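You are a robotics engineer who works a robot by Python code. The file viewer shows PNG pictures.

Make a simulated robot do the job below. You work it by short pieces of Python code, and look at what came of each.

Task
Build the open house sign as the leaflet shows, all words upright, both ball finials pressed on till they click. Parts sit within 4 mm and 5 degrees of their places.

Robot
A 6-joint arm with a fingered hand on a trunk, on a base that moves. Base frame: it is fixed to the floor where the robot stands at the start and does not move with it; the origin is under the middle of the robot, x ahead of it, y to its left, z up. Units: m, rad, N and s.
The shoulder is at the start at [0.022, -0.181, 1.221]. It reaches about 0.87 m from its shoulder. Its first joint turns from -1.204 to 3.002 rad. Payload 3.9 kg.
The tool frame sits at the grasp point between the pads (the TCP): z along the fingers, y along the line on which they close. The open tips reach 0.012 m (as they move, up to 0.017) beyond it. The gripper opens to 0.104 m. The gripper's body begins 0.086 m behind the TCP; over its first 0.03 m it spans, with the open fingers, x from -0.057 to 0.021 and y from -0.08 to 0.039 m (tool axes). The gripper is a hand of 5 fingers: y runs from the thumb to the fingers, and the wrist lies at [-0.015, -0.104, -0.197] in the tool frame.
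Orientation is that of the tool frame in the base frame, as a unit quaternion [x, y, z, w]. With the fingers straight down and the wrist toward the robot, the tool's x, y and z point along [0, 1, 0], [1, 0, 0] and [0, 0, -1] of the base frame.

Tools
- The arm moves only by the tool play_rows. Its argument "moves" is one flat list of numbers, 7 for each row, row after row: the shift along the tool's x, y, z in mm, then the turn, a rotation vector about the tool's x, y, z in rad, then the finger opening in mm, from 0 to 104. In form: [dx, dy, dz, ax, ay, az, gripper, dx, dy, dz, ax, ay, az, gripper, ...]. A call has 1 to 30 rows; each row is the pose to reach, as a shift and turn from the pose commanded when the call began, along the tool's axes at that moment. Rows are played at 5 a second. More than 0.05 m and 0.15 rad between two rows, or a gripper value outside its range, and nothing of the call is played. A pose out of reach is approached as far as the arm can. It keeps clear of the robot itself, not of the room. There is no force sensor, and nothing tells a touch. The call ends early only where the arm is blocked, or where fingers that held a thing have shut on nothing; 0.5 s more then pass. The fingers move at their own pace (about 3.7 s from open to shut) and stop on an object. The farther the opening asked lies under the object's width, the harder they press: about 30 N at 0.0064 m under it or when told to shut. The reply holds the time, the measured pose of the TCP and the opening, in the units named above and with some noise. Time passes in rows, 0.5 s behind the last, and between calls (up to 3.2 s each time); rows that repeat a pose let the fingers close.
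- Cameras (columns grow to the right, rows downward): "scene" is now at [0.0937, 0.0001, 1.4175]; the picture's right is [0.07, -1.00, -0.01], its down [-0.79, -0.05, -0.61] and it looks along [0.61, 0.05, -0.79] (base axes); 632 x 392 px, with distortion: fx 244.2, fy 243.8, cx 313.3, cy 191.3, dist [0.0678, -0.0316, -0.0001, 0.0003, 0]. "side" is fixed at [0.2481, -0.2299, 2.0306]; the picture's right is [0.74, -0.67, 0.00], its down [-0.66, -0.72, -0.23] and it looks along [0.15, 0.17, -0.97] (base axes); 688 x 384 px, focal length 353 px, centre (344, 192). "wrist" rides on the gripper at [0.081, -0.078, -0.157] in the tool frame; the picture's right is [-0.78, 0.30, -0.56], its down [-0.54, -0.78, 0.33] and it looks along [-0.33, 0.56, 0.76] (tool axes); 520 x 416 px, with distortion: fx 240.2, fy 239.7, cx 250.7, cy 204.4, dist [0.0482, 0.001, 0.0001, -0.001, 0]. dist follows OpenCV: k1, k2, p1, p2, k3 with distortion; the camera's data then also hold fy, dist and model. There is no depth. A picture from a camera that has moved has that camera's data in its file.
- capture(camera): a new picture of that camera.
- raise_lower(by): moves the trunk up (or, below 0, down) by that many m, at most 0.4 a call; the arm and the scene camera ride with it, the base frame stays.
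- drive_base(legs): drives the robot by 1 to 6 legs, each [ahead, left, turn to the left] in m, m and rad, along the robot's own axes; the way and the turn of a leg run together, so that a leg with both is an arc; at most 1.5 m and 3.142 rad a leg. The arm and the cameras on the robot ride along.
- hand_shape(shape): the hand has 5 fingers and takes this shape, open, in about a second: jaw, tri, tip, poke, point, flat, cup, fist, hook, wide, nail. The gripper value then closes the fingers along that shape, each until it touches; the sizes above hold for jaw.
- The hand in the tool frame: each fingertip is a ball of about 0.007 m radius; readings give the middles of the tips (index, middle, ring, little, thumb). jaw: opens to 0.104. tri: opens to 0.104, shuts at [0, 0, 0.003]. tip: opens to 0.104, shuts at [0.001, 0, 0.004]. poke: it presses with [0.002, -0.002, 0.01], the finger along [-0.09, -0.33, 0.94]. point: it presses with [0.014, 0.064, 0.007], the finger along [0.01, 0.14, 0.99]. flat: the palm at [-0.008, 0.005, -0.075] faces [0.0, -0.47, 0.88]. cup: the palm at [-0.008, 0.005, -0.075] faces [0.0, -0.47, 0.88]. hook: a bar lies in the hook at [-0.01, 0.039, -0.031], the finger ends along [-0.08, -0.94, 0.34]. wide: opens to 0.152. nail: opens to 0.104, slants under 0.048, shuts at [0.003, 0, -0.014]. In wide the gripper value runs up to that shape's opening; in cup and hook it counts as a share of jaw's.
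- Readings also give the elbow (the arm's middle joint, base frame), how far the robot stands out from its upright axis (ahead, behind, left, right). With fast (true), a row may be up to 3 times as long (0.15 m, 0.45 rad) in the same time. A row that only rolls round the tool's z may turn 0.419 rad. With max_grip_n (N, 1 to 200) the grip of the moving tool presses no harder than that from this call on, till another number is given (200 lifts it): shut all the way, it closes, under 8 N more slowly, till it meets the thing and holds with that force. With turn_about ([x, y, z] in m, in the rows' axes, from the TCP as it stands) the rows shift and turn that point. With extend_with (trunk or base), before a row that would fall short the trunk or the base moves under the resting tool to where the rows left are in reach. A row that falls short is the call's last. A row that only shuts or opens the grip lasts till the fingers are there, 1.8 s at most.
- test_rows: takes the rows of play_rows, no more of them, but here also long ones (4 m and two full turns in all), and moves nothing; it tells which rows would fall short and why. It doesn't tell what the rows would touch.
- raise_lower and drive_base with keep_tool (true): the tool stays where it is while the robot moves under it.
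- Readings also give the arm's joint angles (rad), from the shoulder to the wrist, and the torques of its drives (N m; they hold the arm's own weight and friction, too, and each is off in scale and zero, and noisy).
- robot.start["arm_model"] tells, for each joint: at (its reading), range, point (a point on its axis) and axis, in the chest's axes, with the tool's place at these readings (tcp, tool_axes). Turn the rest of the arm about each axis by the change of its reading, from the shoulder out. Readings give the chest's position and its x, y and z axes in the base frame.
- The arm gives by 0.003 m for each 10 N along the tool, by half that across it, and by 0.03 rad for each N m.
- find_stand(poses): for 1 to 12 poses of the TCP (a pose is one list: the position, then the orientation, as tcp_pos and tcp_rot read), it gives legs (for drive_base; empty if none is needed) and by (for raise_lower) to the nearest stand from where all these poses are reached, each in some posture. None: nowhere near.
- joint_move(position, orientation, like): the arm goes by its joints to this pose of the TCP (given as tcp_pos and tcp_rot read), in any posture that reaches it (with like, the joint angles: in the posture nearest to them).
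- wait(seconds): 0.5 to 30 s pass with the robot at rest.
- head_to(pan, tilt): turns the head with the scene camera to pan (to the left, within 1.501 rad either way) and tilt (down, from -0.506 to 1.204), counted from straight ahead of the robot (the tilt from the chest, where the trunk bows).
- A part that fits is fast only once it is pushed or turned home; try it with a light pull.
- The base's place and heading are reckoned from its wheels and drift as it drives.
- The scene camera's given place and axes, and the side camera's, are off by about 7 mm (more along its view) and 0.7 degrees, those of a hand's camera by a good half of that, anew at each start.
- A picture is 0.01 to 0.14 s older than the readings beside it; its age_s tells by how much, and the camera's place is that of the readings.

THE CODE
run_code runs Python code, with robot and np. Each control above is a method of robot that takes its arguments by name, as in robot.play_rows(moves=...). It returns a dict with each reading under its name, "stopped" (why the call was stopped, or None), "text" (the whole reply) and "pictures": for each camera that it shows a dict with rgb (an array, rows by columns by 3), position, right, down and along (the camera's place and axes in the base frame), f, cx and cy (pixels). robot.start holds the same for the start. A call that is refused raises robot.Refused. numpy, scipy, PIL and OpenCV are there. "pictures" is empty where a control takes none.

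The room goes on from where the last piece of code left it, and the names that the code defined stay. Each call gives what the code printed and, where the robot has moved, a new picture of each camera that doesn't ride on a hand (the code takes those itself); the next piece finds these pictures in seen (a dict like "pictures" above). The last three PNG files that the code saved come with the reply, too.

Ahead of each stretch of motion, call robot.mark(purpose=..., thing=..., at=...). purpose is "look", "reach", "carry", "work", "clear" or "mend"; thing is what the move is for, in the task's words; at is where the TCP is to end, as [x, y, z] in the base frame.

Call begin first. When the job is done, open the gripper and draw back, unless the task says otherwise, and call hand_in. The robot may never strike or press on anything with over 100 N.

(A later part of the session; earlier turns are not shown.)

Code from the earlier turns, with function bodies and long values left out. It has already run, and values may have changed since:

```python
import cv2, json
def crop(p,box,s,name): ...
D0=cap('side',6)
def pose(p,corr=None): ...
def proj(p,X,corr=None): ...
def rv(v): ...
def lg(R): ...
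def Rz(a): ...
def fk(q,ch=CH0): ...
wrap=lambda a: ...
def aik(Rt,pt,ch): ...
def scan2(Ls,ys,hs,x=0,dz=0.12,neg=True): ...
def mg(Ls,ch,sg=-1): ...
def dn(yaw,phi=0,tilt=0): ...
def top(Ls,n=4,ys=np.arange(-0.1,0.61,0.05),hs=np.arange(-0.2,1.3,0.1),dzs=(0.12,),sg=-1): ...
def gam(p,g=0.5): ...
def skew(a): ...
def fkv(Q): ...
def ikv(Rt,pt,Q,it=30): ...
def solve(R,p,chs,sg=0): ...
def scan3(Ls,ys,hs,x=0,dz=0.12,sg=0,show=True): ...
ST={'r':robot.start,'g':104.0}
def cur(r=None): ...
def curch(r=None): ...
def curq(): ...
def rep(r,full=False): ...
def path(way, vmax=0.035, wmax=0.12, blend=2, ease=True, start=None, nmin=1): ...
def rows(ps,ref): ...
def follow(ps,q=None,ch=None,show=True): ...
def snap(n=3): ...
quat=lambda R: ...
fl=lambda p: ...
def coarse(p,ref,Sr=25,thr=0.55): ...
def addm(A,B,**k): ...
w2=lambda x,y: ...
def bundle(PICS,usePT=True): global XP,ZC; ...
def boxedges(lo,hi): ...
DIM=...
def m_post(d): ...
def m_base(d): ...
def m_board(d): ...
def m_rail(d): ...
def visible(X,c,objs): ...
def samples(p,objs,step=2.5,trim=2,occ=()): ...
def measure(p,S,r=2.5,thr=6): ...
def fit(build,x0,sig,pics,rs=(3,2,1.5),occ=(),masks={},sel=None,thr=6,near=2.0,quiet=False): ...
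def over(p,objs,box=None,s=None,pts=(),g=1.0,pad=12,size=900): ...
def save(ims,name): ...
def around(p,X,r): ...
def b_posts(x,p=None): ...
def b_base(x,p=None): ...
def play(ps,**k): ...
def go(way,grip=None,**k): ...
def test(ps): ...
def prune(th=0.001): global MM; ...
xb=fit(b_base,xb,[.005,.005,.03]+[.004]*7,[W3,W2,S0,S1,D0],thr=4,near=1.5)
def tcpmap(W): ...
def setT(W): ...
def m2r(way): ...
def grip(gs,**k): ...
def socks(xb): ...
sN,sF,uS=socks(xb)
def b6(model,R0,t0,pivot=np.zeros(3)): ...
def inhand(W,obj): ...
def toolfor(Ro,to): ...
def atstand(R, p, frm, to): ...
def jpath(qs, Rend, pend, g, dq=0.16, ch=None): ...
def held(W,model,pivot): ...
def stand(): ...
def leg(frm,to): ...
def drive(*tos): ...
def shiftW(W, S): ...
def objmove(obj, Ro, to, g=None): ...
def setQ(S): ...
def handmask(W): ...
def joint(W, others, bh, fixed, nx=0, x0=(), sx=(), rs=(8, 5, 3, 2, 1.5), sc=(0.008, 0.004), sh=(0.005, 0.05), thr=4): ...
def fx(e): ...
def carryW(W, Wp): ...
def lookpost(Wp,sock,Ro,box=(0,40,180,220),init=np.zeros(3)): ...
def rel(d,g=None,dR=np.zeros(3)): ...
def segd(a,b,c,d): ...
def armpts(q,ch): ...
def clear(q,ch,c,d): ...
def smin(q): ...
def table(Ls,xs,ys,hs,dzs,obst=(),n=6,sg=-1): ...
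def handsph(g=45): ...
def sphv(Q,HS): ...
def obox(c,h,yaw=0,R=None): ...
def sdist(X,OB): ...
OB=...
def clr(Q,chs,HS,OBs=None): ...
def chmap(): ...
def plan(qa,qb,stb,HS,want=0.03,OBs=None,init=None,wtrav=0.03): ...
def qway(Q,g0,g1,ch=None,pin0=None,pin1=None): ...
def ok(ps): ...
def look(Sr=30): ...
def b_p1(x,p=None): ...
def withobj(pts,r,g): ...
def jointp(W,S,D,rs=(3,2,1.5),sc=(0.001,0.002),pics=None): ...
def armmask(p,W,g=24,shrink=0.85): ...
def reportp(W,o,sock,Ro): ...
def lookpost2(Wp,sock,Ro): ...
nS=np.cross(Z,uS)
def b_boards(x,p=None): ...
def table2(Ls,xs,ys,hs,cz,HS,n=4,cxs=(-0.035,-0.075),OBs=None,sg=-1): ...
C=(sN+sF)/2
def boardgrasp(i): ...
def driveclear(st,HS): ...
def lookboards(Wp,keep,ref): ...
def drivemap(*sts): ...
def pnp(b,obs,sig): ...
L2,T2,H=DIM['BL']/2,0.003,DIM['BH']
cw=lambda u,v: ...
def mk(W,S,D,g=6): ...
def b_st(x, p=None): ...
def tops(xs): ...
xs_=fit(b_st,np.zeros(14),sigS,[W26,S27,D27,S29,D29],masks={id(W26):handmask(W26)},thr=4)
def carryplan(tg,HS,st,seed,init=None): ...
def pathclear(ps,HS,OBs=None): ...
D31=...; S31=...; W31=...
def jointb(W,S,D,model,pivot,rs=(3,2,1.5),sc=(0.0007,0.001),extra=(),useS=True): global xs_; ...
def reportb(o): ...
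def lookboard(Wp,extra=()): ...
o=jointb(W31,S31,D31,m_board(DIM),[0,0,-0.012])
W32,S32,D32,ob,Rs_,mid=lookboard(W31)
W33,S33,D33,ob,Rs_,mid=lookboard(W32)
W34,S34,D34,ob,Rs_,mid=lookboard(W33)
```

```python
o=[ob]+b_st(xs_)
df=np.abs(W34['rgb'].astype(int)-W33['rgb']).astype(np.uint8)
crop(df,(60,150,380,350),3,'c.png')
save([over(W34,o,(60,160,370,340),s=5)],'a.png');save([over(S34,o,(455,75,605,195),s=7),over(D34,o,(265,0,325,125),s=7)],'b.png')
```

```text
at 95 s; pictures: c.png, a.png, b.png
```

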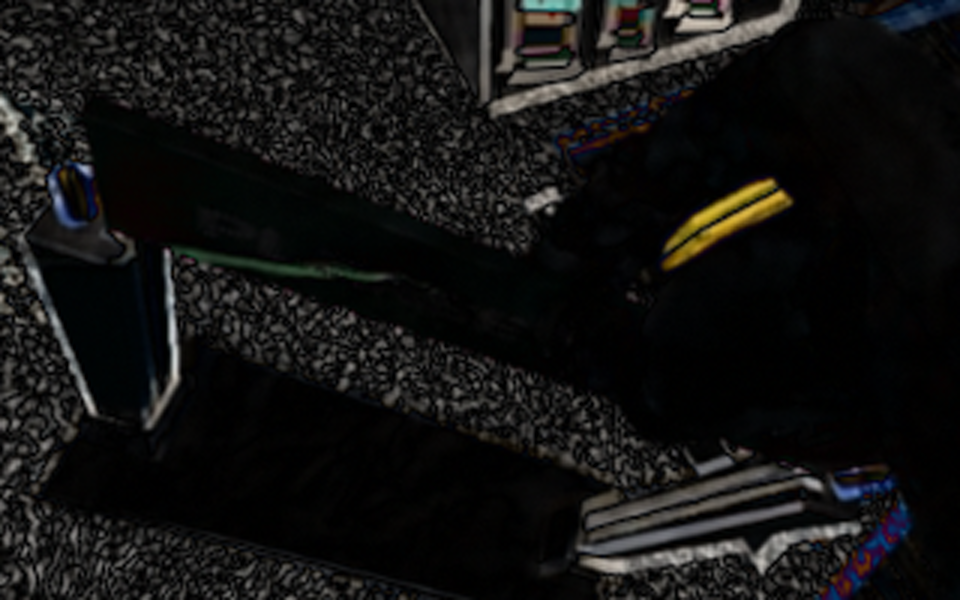

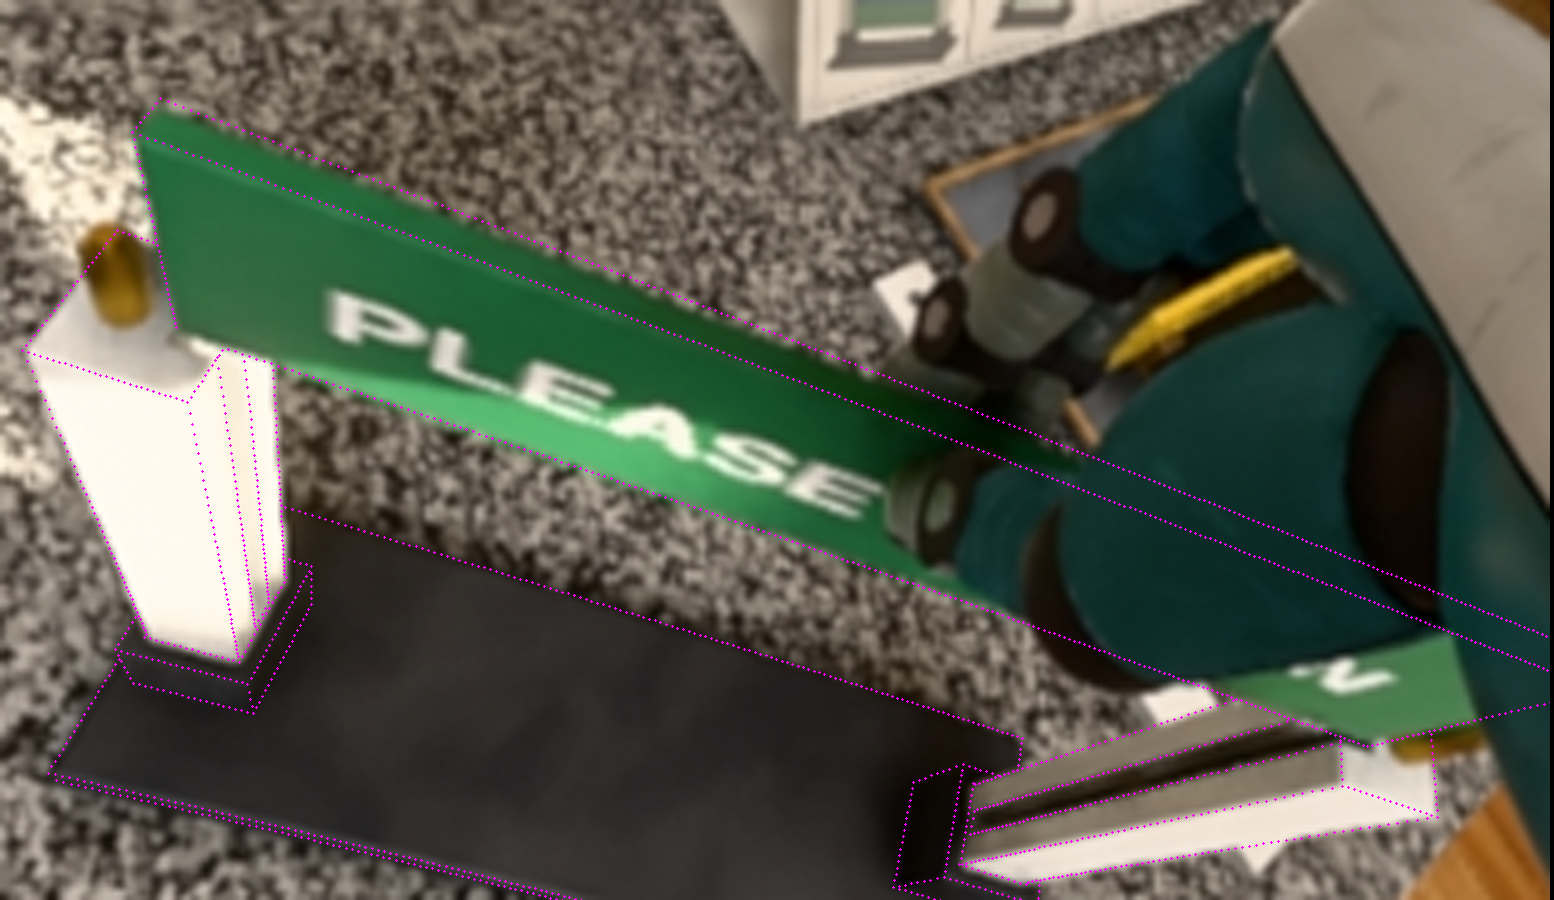

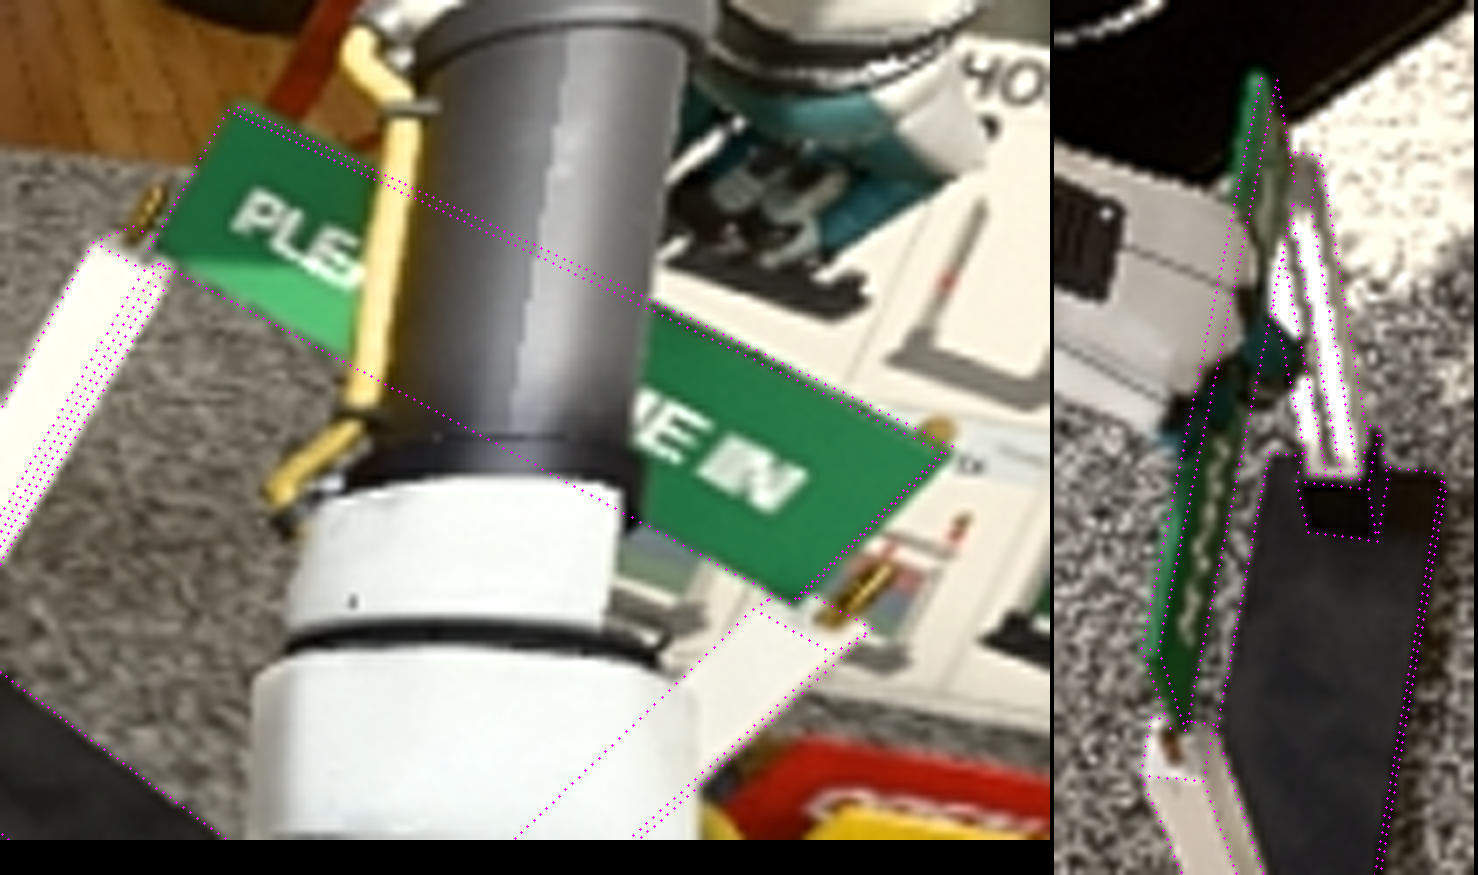

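```python
OPT={'chroma':False}
def measure(p,S,r=2.5,thr=6):
    ts=np.arange(-r-.5,r+.51,.125);U=S[:,None,3:5]+ts[None,:,None]*S[:,None,5:7]-0.5;T=np.c_[S[:,6],-S[:,5]][:,None]
    im=p['rgb'].astype(np.float32)
    pr=np.mean([cv2.remap(im,(U+k*T)[...,0].astype(np.float32),(U+k*T)[...,1].astype(np.float32),cv2.INTER_CUBIC) for k in (-1,0,1)],0)
    if OPT['chroma']:
        i=S[:,0]==0;pr[i]=(pr[i]-pr[i].mean(2,keepdims=True))*2
    g=np.linalg.norm(pr[:,8:]-pr[:,:-8],axis=2)/1.73;tt=ts[4:-4]
    pk=np.zeros_like(g,bool);pk[:,1:-1]=(g[:,1:-1]>=g[:,2:])&(g[:,1:-1]>g[:,:-2])
    sc_=np.where(pk&(g>thr),g*np.exp(-(tt/r)**2*1.5),0);i=sc_.argmax(1);ok_=sc_.max(1)>0
    return S[:,3:5]+tt[i][:,None]*S[:,5:7],ok_
def silh(o,p):
    (E,B),R,t=o;c=R.T@(pose(p)[1]-t);lo,hi=map(np.array,B[0]);K=[]
    for A,Bb in E:
        k=np.abs(Bb-A).argmax();fr=[(c[i]>hi[i]) if abs(A[i]-hi[i])<1e-9 else (c[i]<lo[i]) for i in range(3) if i!=k]
        if fr[0]!=fr[1]: K.append((A,Bb))
    return np.array(K),B
def jointb(W,S,D,model,pivot,rs=(4,3,2,1.5),sc=(0.0007,0.001),extra=(),useS=True,chroma=True):
    Rw,tw=pose(W);piv=tw.copy();bh=held(W,model,pivot);sm={id(p):silh(bh(np.zeros(6))[0],p) for p in (W,S,D)};sm[id(None)]=model
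    def b(x,p):
        o=[(sm[id(p)],)+bh(x[:6])[0][1:]];Q=rv(x[9:12]);y=xs_.copy();y[[0,1,4,5]]+=x[12:16];fx=b_st(y,p)+list(extra)
        if p is W: return o+[(m,Q.T@R,Q.T@(t-piv-x[6:9])+piv) for m,R,t in fx]
        e=x[16:19] if p is S else (x[19:22] if p is D else 0)
        return [(m,Q@R,Q@(t-piv)+piv+x[6:9]+e) for m,R,t in o]+[(m,R,t+e) for m,R,t in fx]
    OPT['chroma']=chroma
    x=fit(b,np.zeros(22),[.002]*3+[.03]*3+[sc[0]]*3+[sc[1]]*3+[.002]*4+[.001]*3+[.0003]*3,[W,S,D] if useS else [W,D],rs=rs,masks=mk(W,S,D),thr=4,quiet=True);OPT['chroma']=False
    Q=rv(x[9:12]);W['fit']=(Q@Rw,tw+x[6:9]);print((x*1000).round(1));o=b(x,None);W['lean']=x[12:16];inhand(W,o[0]);return o
def armmask(p,W,g=24,shrink=0.85):
    r=W['st'];q=np.array(r['joint angles']);Rt,tt=tcpmap(W);Rf,pf=fk(q,(np.eye(3),np.zeros(3)))[:2];Q=Rt@Rf.T
    X,rr=sphv(q[None],handsph(g))[:2];X=(X[0]-pf)@Q.T+tt
    m=np.zeros(p['rgb'].shape[:2],np.uint8);R,t=pose(p)
    for Xi,ri in zip(X,rr):
        z=(Xi-t)@R[:,2];u=proj(p,Xi)[0]
        if z>0.05 and np.abs(u).max()<2000: cv2.circle(m,(int(u[0]),int(u[1])),int(shrink*ri*p['f']/z+0.5),1,-1)
    return m
for W,S,D in ((W33,S33,D33),(W34,S34,D34),(W34,S34,D34)):
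    o=jointb(W,S,D,m_board(DIM),[0,0,-0.012]);Rs_,mid=reportb(o);print(lg(ST['in'][0]),ST['in'][1])
ob=o[0]
save([over(W34,o,(60,160,370,340),s=5)],'a.png');save([over(S34,o,(455,75,605,195),s=7),over(D34,o,(265,0,325,125),s=7)],'b.png')
```

```text
[ -2.5  -0.1   1.  -14.6 -35.2  10.3   0.   -0.1   0.2   0.2   0.1  -0.1   0.6   0.6   2.9   1.3  -0.7   0.3   0.3   0.1   0.1   0.1]
near [-0.55 -4.21  1.22]  far  [-0.85  3.45  6.77]  tilt mrad [-39.8 -26.6  29.5]
[-3.0684  0.1466 -0.3038] [ 0.0009 -0.0015 -0.01  ]
[-0.4 -0.   0.3  1.  -4.2  0.1  0.1  0.  -0.1  0.1  0.4  0.5  1.2  0.5  1.9  2.3 -0.3  0.2  0.   0.1  0.   0. ]
near [-0.1  -0.39  1.13]  far  [-0.46  0.27  3.16]  tilt mrad [-29.  -11.2   1.8]
[-3.0708  0.1469 -0.2978] [ 0.0006 -0.0017 -0.0104]
[-0.1  0.   0.   0.4 -0.1 -0.   0.  -0.  -0.   0.1  0.3  0.6  1.5  0.7  1.4  2.3 -0.2  0.1  0.   0.1  0.   0. ]
near [-0.16 -0.35  1.09]  far  [-0.48  0.26  3.16]  tilt mrad [-28.6 -11.4   2.3]
[-3.0706  0.1468 -0.2973] [ 0.0006 -0.0018 -0.0104]
at 95 s; pictures: a.png, b.png
```

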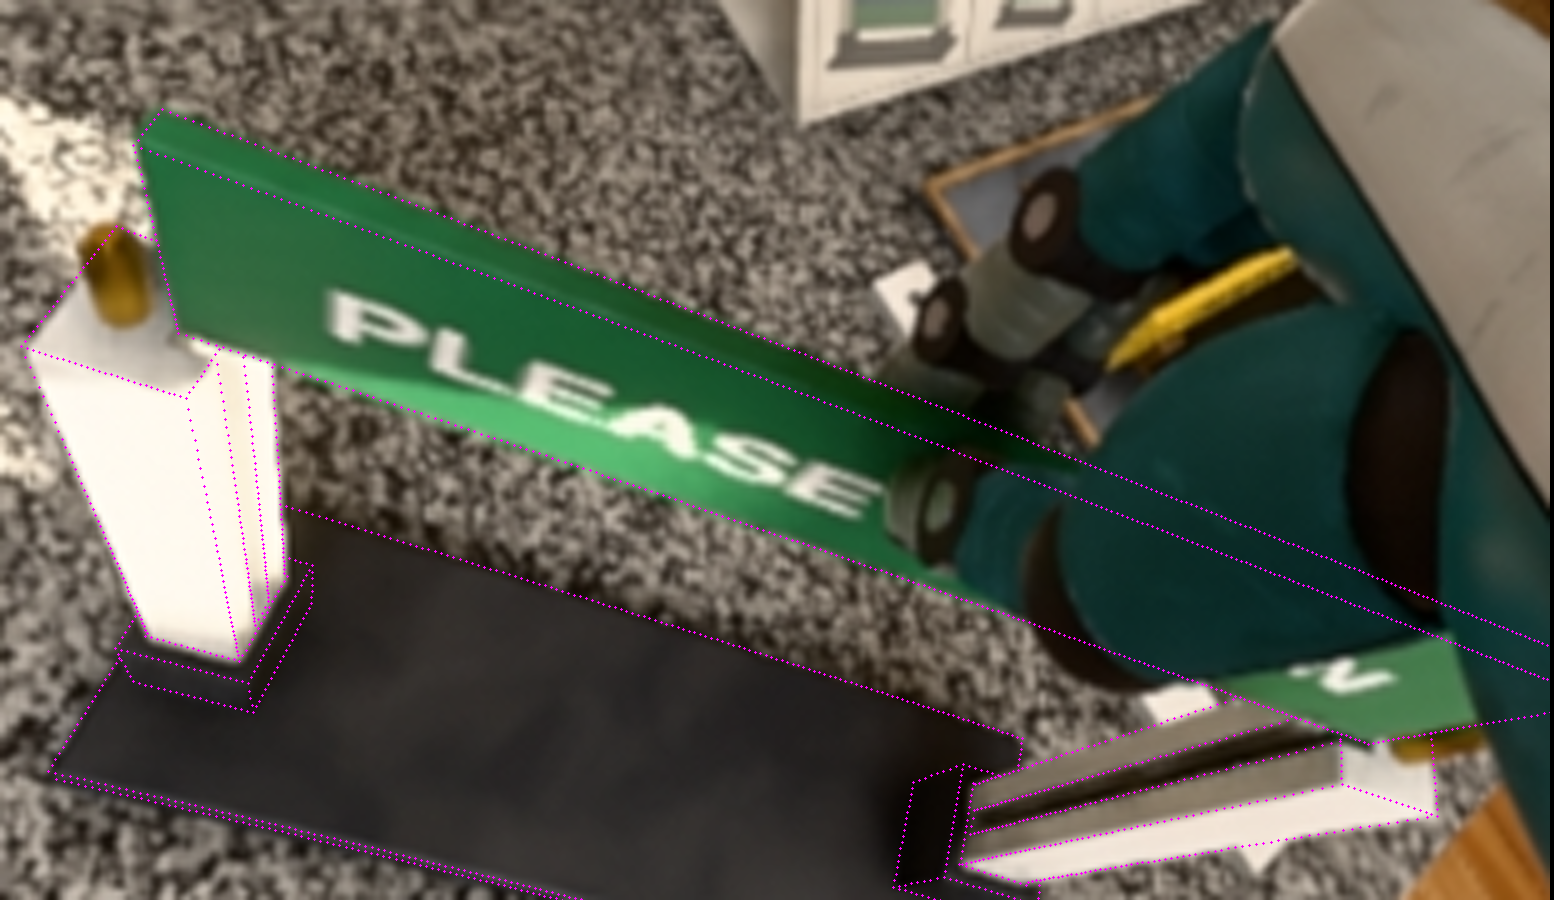

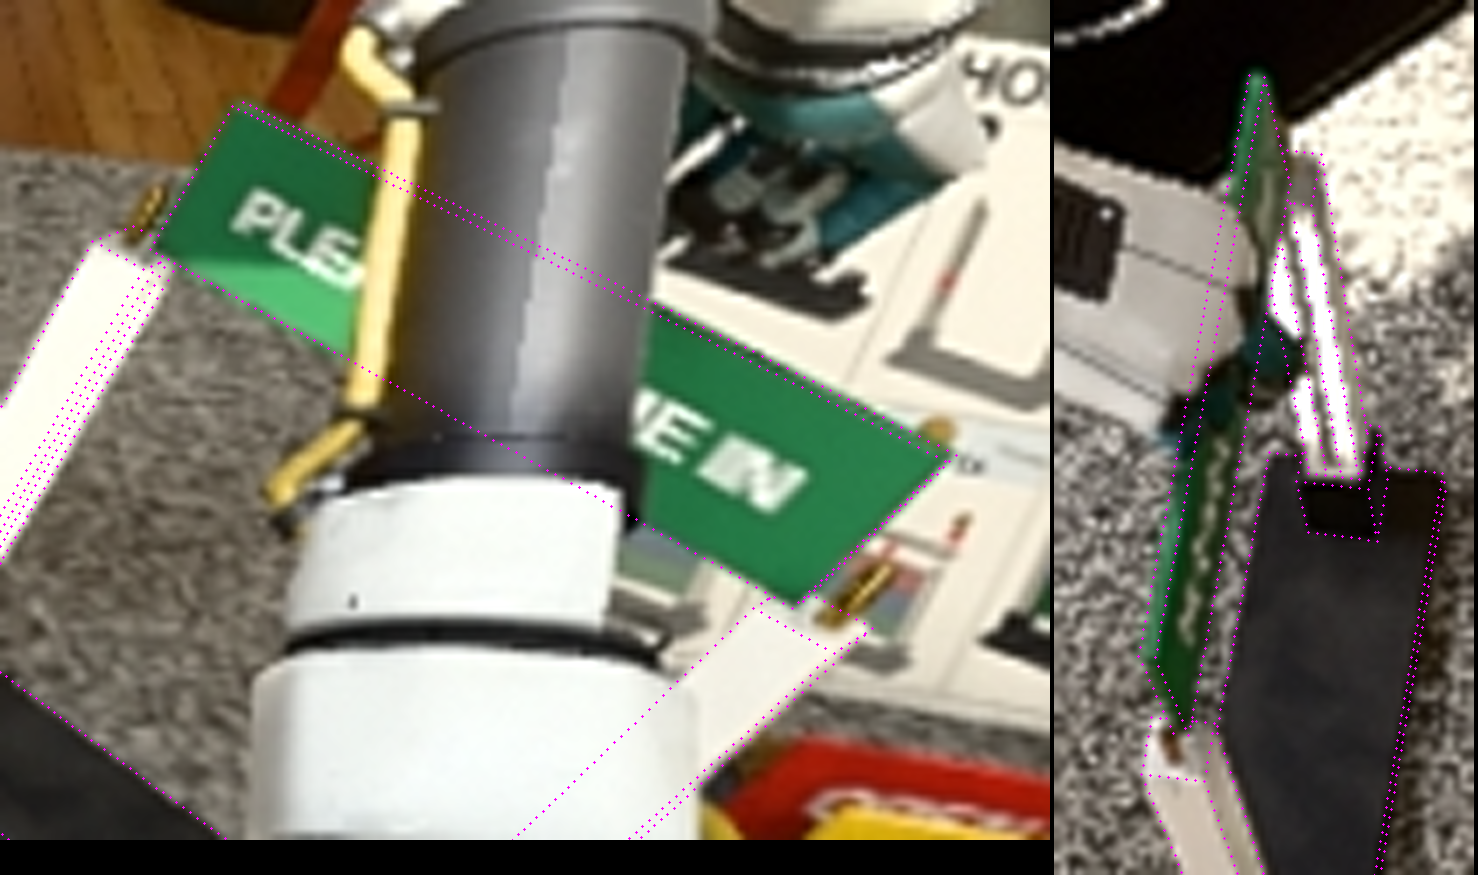

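```python
def lookboard(Wp,extra=(),ref=None):
    W,S,D=look(35);carryW(W,Wp);coarse(W,ref or W31,8)
    jointb(W,S,D,m_board(DIM),[0,0,-0.012],extra=extra,rs=(6,4,3))
    o=jointb(W,S,D,m_board(DIM),[0,0,-0.012],extra=extra,rs=(3,2,1.5));Rg_,mid=reportb(o);tp=tops(xs_);print('in',lg(ST['in'][0]),ST['in'][1],[ST['r']['fingertips'][i] for i in (0,1,4)])
    save([over(W,o,(60,150,370,350),s=3.2),over(S,o,around(S,mid,70),size=500),over(D,o,(265,0,325,125),s=5)],'a.png')
    if ST['r']['tcp_pos'][2]>1.2: save([over(W,[],around(W,tp[1],32),size=500),over(W,[],around(W,tp[0],32),size=500)],'b.png')
    return W,S,D,o[0],Rg_,mid
go([rel(0.0003*uS+[0,0,-0.0005],dR=[0,0,-0.0025]),rel(0.0003*uS+[0,0,-0.007],dR=[0,0,-0.0025])],vmax=0.002,blend=0)
W35,S35,D35,ob,Rs_,mid=lookboard(W34)
```

```text
t 96.0 stop None tcp [0.52, 0.2434, 1.2153] w 0.0 q [1.011, 0.347, 0.0, 1.185, -0.211, -1.602, 0.853] tq [19.51, 3.64, 1.09, 5.85, -1.2, 0.82, -0.03] base [-0.1287, 0.6411, 0.088]
  off mm [-2.5 -2.7  2.9] mrad [ 1. -5.  0.]
scene 66 [-0.0125  0.0142  0.0023 -0.0039 -0.0223 -0.0261] 0.04031289362069401
scene 235 [-0.0031 -0.0016 -0.0012  0.0041 -0.0016 -0.0007] 0.03945071381123455
wrist 126 [-0.0009 -0.0011 -0.      0.0003  0.0019 -0.0015] 0.028590454491720152
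[-0.2  0.   0.5  0.5  0.8 -4.4  0.3 -1.1 -0.8  2.1  1.1  1.1  2.1  2.5  1.8 -0.5 -1.   0.9  0.7  0.1  0.3  0.1]
[ 0.1 -0.1 -0.3  1.4  0.4  0.  -0.   0.2  0.5 -0.5 -0.5 -0.2  2.6  0.8  2.9  1.8 -0.3  0.3 -0.   0.1  0.1  0.1]
near [-0.14  0.04 -5.97]  far  [-0.31 -0.32 -3.89]  tilt mrad [-25.6 -11.4  -2.2]
in [-3.0692  0.1396 -0.2973] [ 0.0005 -0.0017 -0.0107] [[0.0092, 0.0044, 0.004], [-0.0087, 0.0057, 0.0035], [0.0, -0.0101, 0.0026]]
at 96 s; pictures: scene, side, a.png, b.png
```

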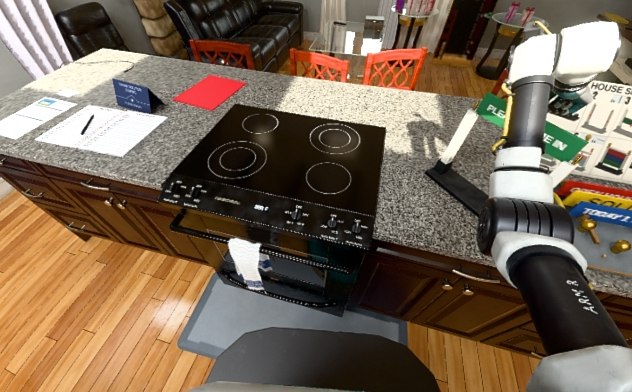

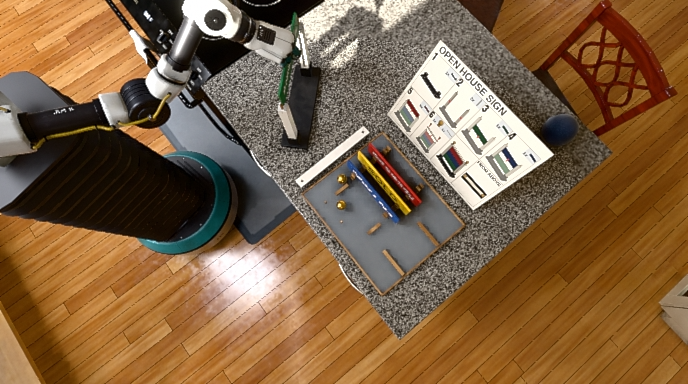

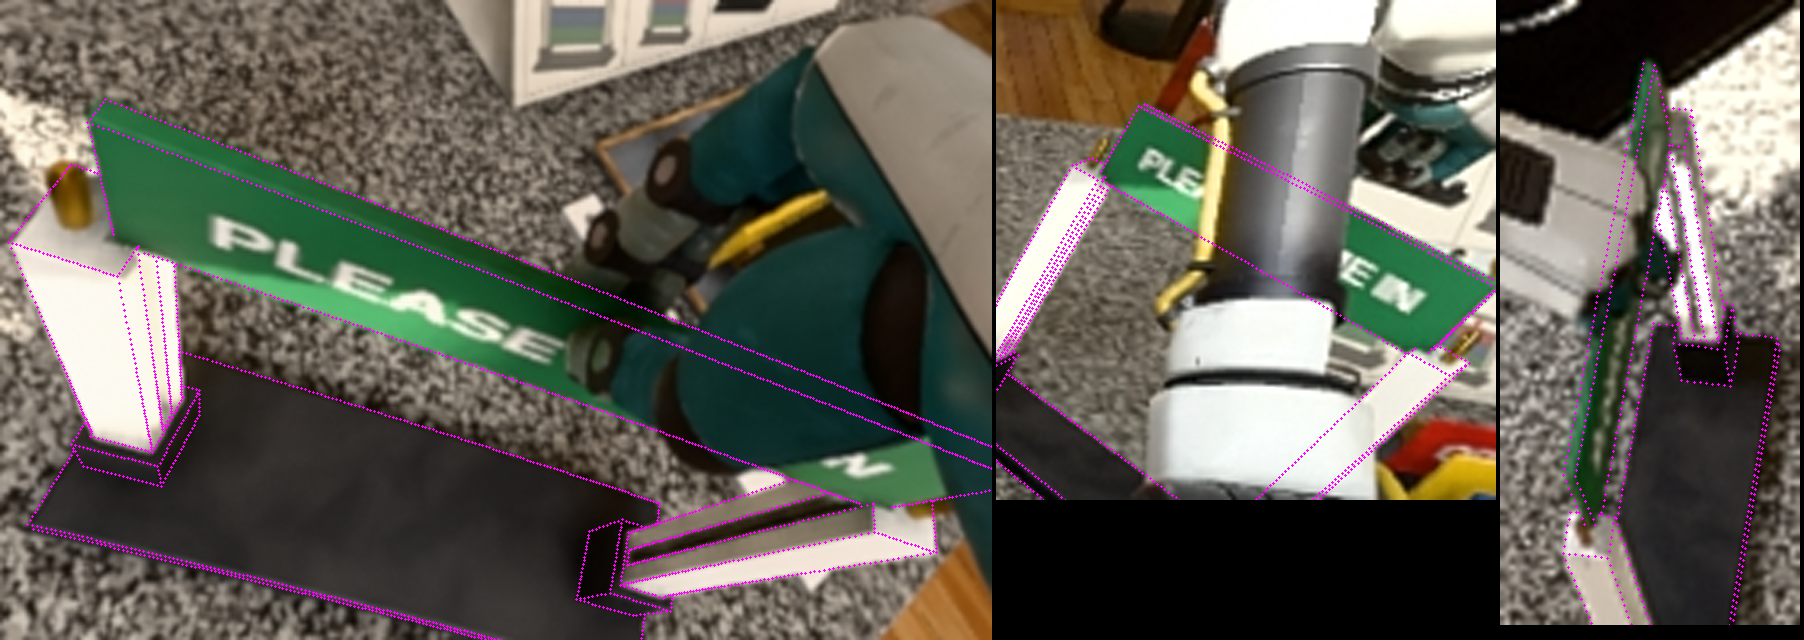

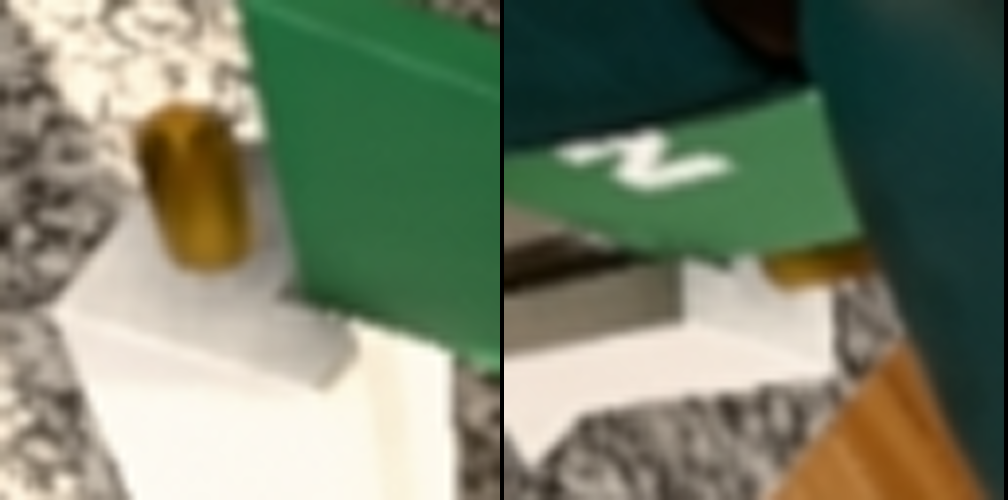

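```python
ps=path([objmove(ob,Rs_,mid+[0,0,H-0.02]),objmove(ob,Rs_,mid+[0,0,H-0.105])],start=ST['cmd'],vmax=0.012)
ex=[objmove(ob,Rs_,mid+[0,0,H-d]) for d in (0.15,0.19)]
pathclear(ps+ex,handsph(6))
if ok(ps+ex):
    play(ps);W36,S36,D36,ob,Rs_,mid=lookboard(W35)
```

```text
path clear [0.066 0.061 0.055 0.051 0.049 0.049 0.046 0.042 0.041 0.04  0.04  0.037] marg 0.42 [ 0.75  0.32  0.    1.02 -0.2  -1.24  1.02]
12 every row is in reach
t 98.4 stop None tcp [0.5216, 0.2442, 1.1142] w 0.0 q [0.852, 0.34, 0.0, 1.136, -0.19, -1.452, 0.937] tq [19.07, 4.65, 0.97, 6.4, -1.32, 0.66, -0.03] base [-0.1287, 0.6411, 0.088]
  off mm [-2.2 -1.5  1.9] mrad [ 2.  1. -4.]
scene 64 [-0.0123  0.0142  0.002  -0.0038 -0.0223 -0.0263] 0.03657429184667649
scene 208 [-0.003  -0.0016 -0.0009  0.0039 -0.0018 -0.0004] 0.03668796716335976
wrist 86 [-0.0003  0.0013  0.0003  0.002   0.0013  0.0034] 0.027254044883591177
[ 0.4 -0.5 -1.2 -5.2 14.2 -3.7 -0.2 -0.6  0.3  1.  -0.4  1.6 -1.9  1.5  9.3 -0.6 -0.4  0.4  0.1 -0.3  0.1 -0. ]
[-0.1  0.1  0.3 -0.  -0.2  0.  -0.1  0.2 -0.2 -0.5 -0.6 -0.3 -2.1  0.5  7.6 -0.2 -0.  -0.  -0.4 -0.2 -0.2 -0.1]
near [  -0.49    0.47 -102.82]  far  [  -0.35    0.73 -107.31]  tilt mrad [ 7.8 16.1 -7.8]
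in [-3.0635  0.1337 -0.3191] [ 0.0005 -0.0012 -0.0097] [[0.0083, 0.0039, 0.0039], [-0.0087, 0.0057, 0.0035], [0.0, -0.0101, 0.0026]]
at 98 s; pictures: scene, side, a.png
```

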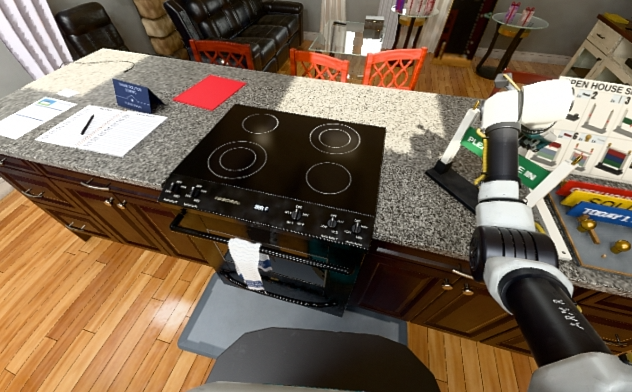

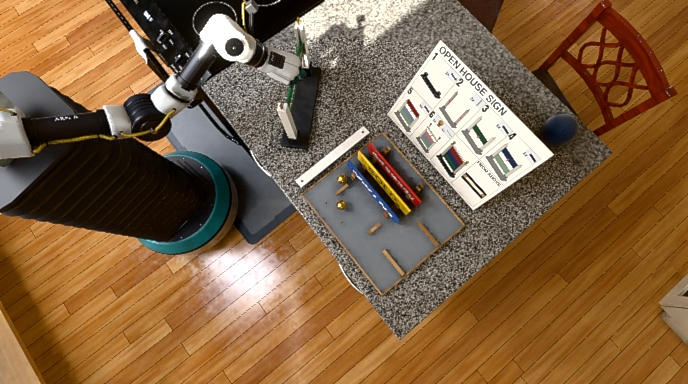

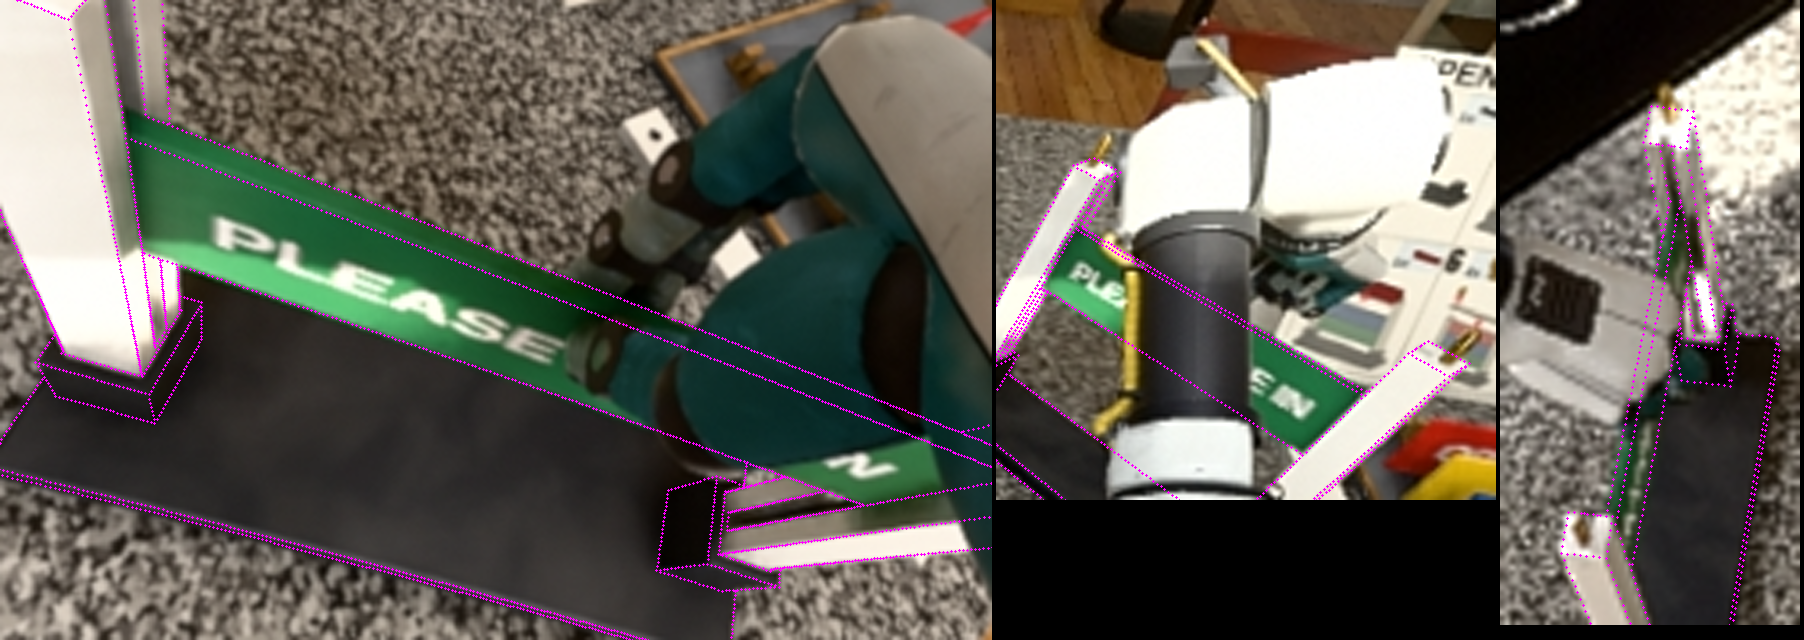

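```python
go([rel([0,0,-0.082],dR=-0.008*nS)],vmax=0.012)
W37,S37,D37,ob,Rs_,mid=lookboard(W36)
```

```text
t 100.6 stop None tcp [0.5215, 0.2445, 1.0337] w 0.0 q [0.744, 0.321, 0.0, 1.051, -0.206, -1.269, 1.019] tq [17.94, 5.25, 0.99, 6.89, -1.0, 0.87, 0.01] base [-0.1288, 0.6411, 0.088]
  off mm [-2.3 -1.2  3.4] mrad [ 2. -3. -6.]
scene 68 [-0.0126  0.0125  0.0024 -0.0035 -0.0242 -0.0262] 0.04292934041821184
scene 202 [-0.0027  0.0002 -0.0015  0.0036  0.0005 -0.0006] 0.04116464874523729
wrist 64 [-0.0003  0.0009  0.0001 -0.0015  0.0026 -0.001 ] 0.029426721721333583
[ 0.1 -0.1  0.4  5.  -2.3  3.6 -1.7  1.6 -0.8 -8.2 -8.6  0.4  1.9  5.3 -0.1 17.8 -0.4 -0.2 -0.3 -0.3 -0.  -0.1]
[ 0.1 -0.1 -0.6  3.7 -4.6  1.3  0.1 -0.2  0.7  0.   0.7  0.1  2.2  1.5 -9.2  3.7 -0.1  0.3 -0.   0.  -0.2 -0. ]
near [   0.1     1.11 -186.34]  far  [  -0.34   -2.35 -186.46]  tilt mrad [-4.8 -2.2 -4.5]
in [-3.0615  0.1403 -0.3021] [ 0.0004 -0.0009 -0.0096] [[0.0091, 0.0038, 0.0043], [-0.0087, 0.0057, 0.0035], [0.0, -0.0101, 0.0026]]
at 101 s; pictures: scene, side, a.png
```

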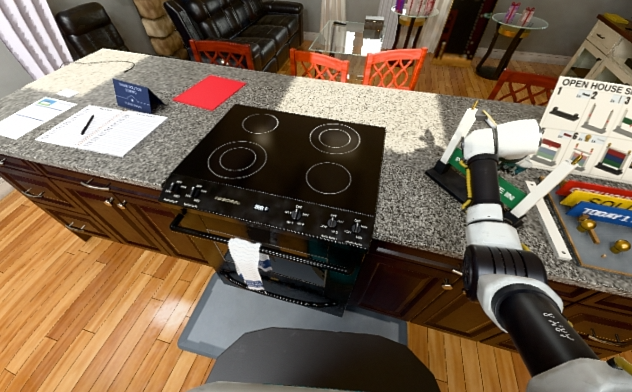

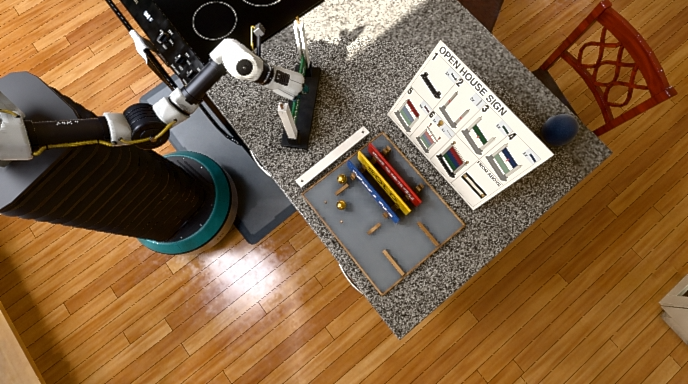

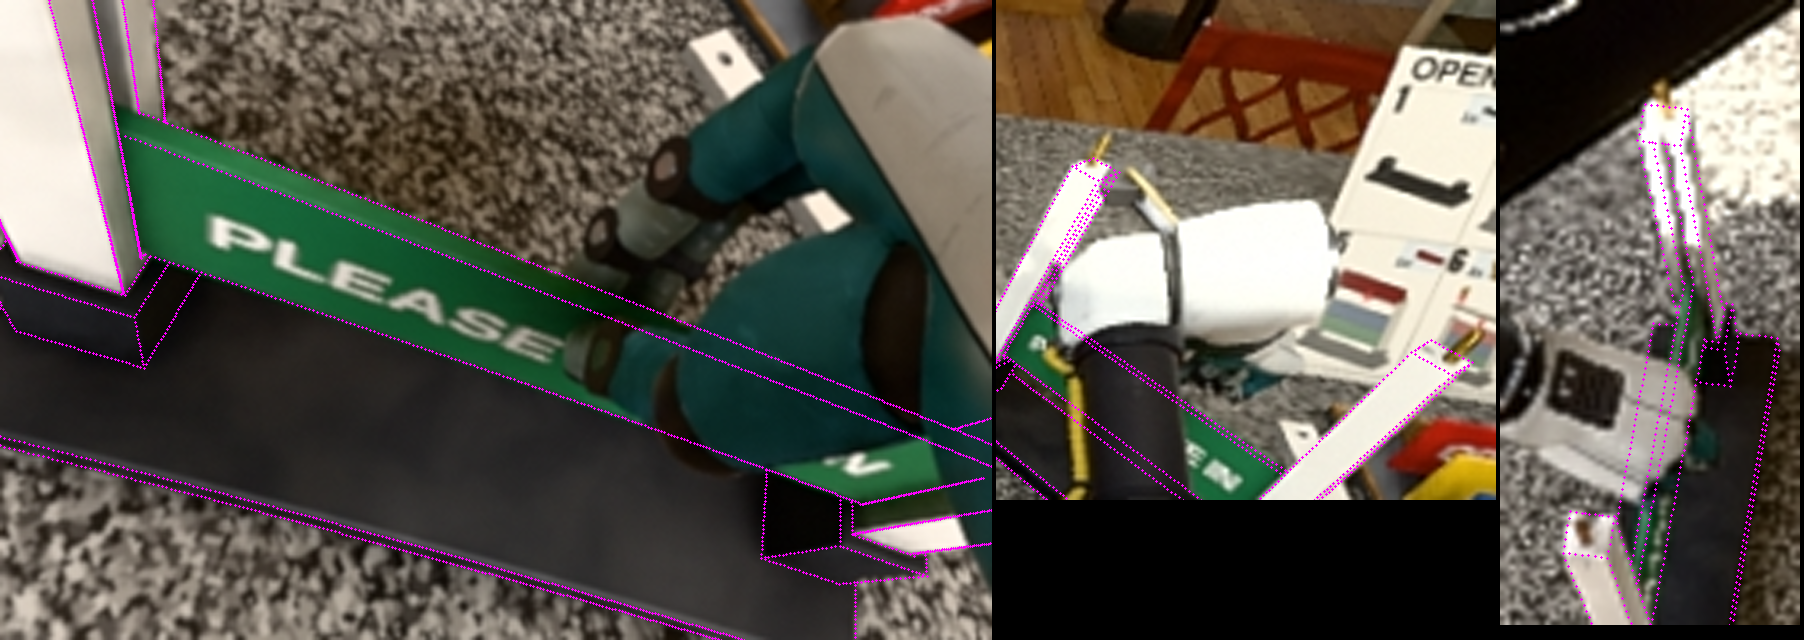

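```python
OB['sign']=obox([C[0],C[1],1.011],[.12,.003,.03],xb[2])
OB['boards']=obox([0.5236,-0.1044,0.96],[.047,.12,.034],-.069)
Rg,pgb=boardgrasp(0);stB2=(-0.125,0.27,0.15)
cha,sta=chmap();setT(W37);R,t=tcpmap(W37)
Rt,pt=atstand(Rg,pgb,stB2,sta);print(pt)
Rt=R@rv(0.5*lg(R.T@Rt));pt=np.array([(t[0]+pt[0])/2,(t[1]+pt[1])/2,1.245])
g_=ST['g'];ST['g']=20
ps=[rel([0,0,0],20)]+path(m2r([(R,t+[0,0,0.10],20),(Rt,pt,20)]),start=ST['cmd'],vmax=0.028,blend=4);ST['g']=g_
c=pathclear(ps[3:],handsph(20))
if ok(ps) and c>0.01:
    robot.mark(purpose='clear',thing='green board PLEASE COME IN',at=fl(ps[-1][1]))
    play(ps);W38,S38,D38=look(35)
    if driveclear(stB2,handsph(20))>0.03:
        robot.mark(purpose='reach',thing='blue board TODAY 1 TO 4',at=fl(pgb))
        drivemap(stB2);W39,S39,D39=look(35);coarse(W39,D0,12);print(chmap()[1]);crop(W38,(0,0,520,416),2,'a.png')
```

```text
tcp in map [0.5194 0.2798 1.0329] cmd-map mm [  4.4 -34.2  -2.6] mrad [  6.8   7.4 -30.2]
[0.4531 0.2651 0.9826]
path clear [0.036 0.038 0.041 0.041 0.045 0.058 0.072 0.081] marg 0.32 [ 1.    0.53  0.    1.33  0.26 -1.69  0.49]
11 every row is in reach
t 103.9 stop None tcp [0.4907, 0.2361, 1.2426] w 0.0204 q [0.997, 0.527, 0.0, 1.349, 0.246, -1.705, 0.494] tq [18.07, 5.93, 1.02, 5.62, -0.68, 0.64, -0.05] base [-0.1288, 0.6412, 0.088]
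  off mm [-1.3 -1.7  0. ] mrad [-4.  1. -5.]
scene 79 [-0.0127  0.0138  0.0018 -0.0031 -0.0226 -0.026 ] 0.03490941243254042
scene 259 [-0.0028 -0.0009 -0.001   0.0033 -0.0009 -0.0012] 0.03702015954621629
drive clear [0.084 0.076 0.065 0.058 0.059 0.068 0.083 0.1   0.118 0.138 0.149 0.162 0.175 0.189 0.205 0.222]
t 107.6 stop None tcp [0.4994, -0.1295, 1.242] w 0.0204 q [0.983, 0.489, 0.0, 1.459, 0.208, -1.784, 0.517] tq [17.3, 5.09, 0.97, 5.26, -0.67, 0.64, -0.04] base [-0.1262, 0.2661, 0.101]
chest [-0.159, 0.2531, 1.3456]
scene 116 [ 0.0035  0.0066  0.001  -0.002  -0.0279 -0.0327] 0.04486646455096377
scene 296 [-0.0006 -0.0007 -0.0005  0.0011 -0.0007 -0.0002] 0.03235856328151954
wrist 59 [-0.0016 -0.0007 -0.0004  0.0007  0.0001 -0.0018] 0.0366852854530999
[-0.1231  0.2696  0.1446]
at 108 s; pictures: scene, side, a.png
```

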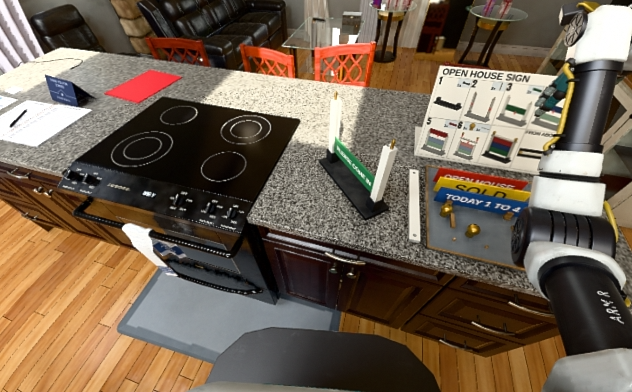

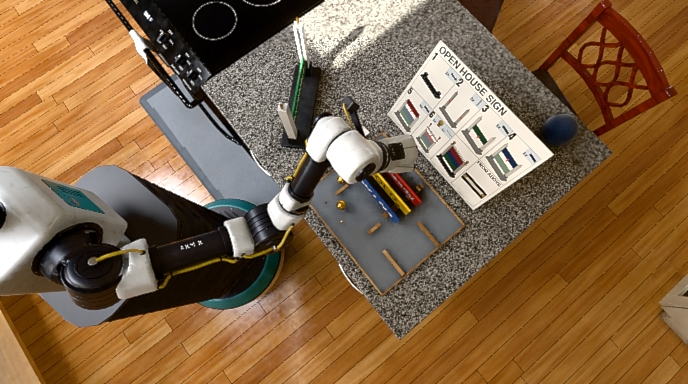

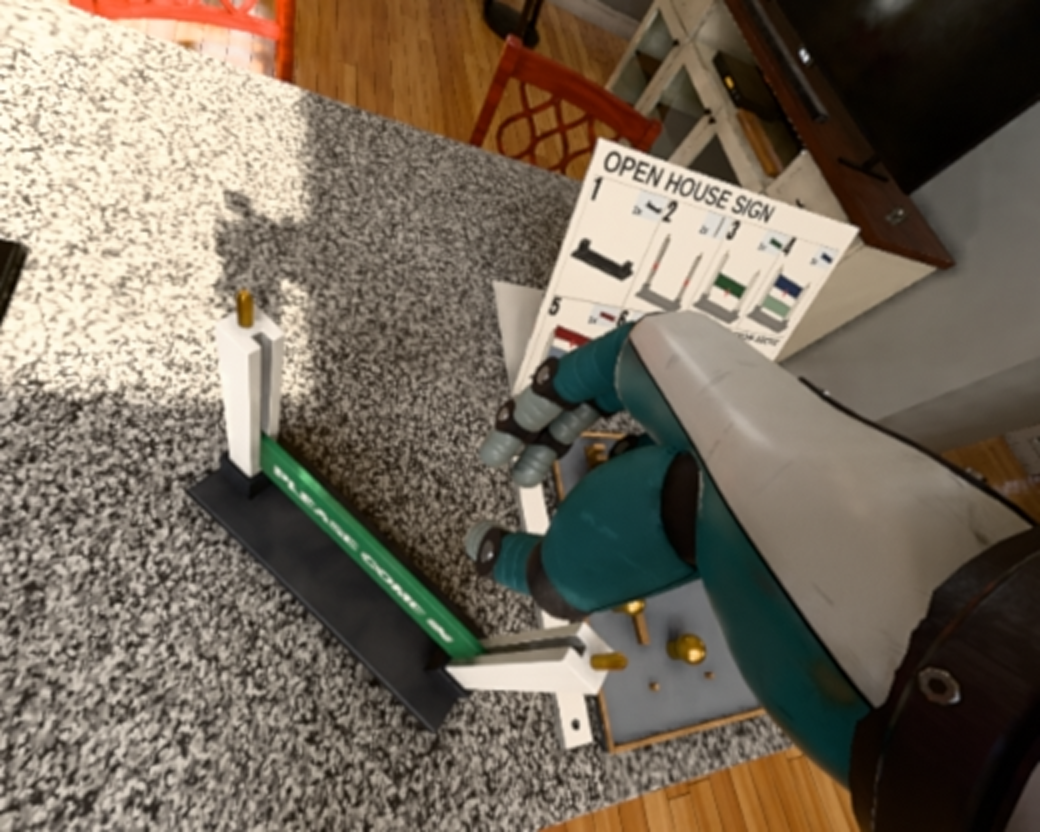

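```python
coarse(W38,W31,10);setT(W39)
ps=path(m2r([(Rg,pgb+[0,0,0.07],17),(Rg,pgb+[-0.001,0,0.032],17)]),start=ST['cmd'],vmax=0.03)
pathclear(ps,handsph(17))
if ok(ps+m2r([(Rg,pgb,17)])):
    play(ps);W40,S40,D40=lookboards(W39,(0,1,2),D0);print(tcpmap(W40)[1]-pgb)
```

```text
wrist 130 [-0.0021 -0.0003 -0.0004 -0.0013 -0.0037 -0.0022] 0.023131895388672774
tcp in map [ 0.5174 -0.0974  1.2415] cmd-map mm [-18.  -32.1   0.5] mrad [  0.3  -1.1 -43.3]
path clear [0.223 0.202 0.175 0.148 0.122 0.095 0.068 0.042 0.02  0.008] marg 0.25 [ 0.43  0.67  0.    1.49  0.71 -1.27  0.23]
11 every row is in reach
t 110.8 stop None tcp [0.4592, -0.1287, 1.0171] w 0.017 q [0.417, 0.674, 0.0, 1.529, 0.695, -1.279, 0.258] tq [13.68, 9.53, 0.98, 5.37, -0.83, 0.65, -0.12] base [-0.1262, 0.2661, 0.101]
  off mm [-2.7  3.2  2.1] mrad [-2. -7. -3.]
scene 1 [-0.0008  0.0067 -0.0001 -0.0001 -0.008  -0.0022] 0.013783359098207583
scene 1 [-0.0005  0.001  -0.0004 -0.0006 -0.0012 -0.0004] 0.009102819207039871
wrist 46 [ 0.0003  0.0022  0.0001 -0.0012  0.0001  0.0024] 0.05370169100011424
wrist 459 res 0.13; sd [0.08 0.18 0.14 1.4  0.88 0.81]
[-0.0003 -0.0005 -0.0001 -0.0013 -0.0033 -0.0018]
tcp in map [ 0.4775 -0.0995  1.0176] cmd-map mm [-15.6 -32.3  -2.6] mrad [  3.2   8.6 -37.8]
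[[0.0096, 0.0164, 0.0043], [-0.0094, 0.0149, 0.0038], [-0.0248, -0.0066, -0.0558], [-0.0357, -0.008, -0.062], [0.0, -0.0155, 0.003]]
[-0.0033  0.0019  0.035 ]
at 111 s; pictures: scene, side, a.png
```

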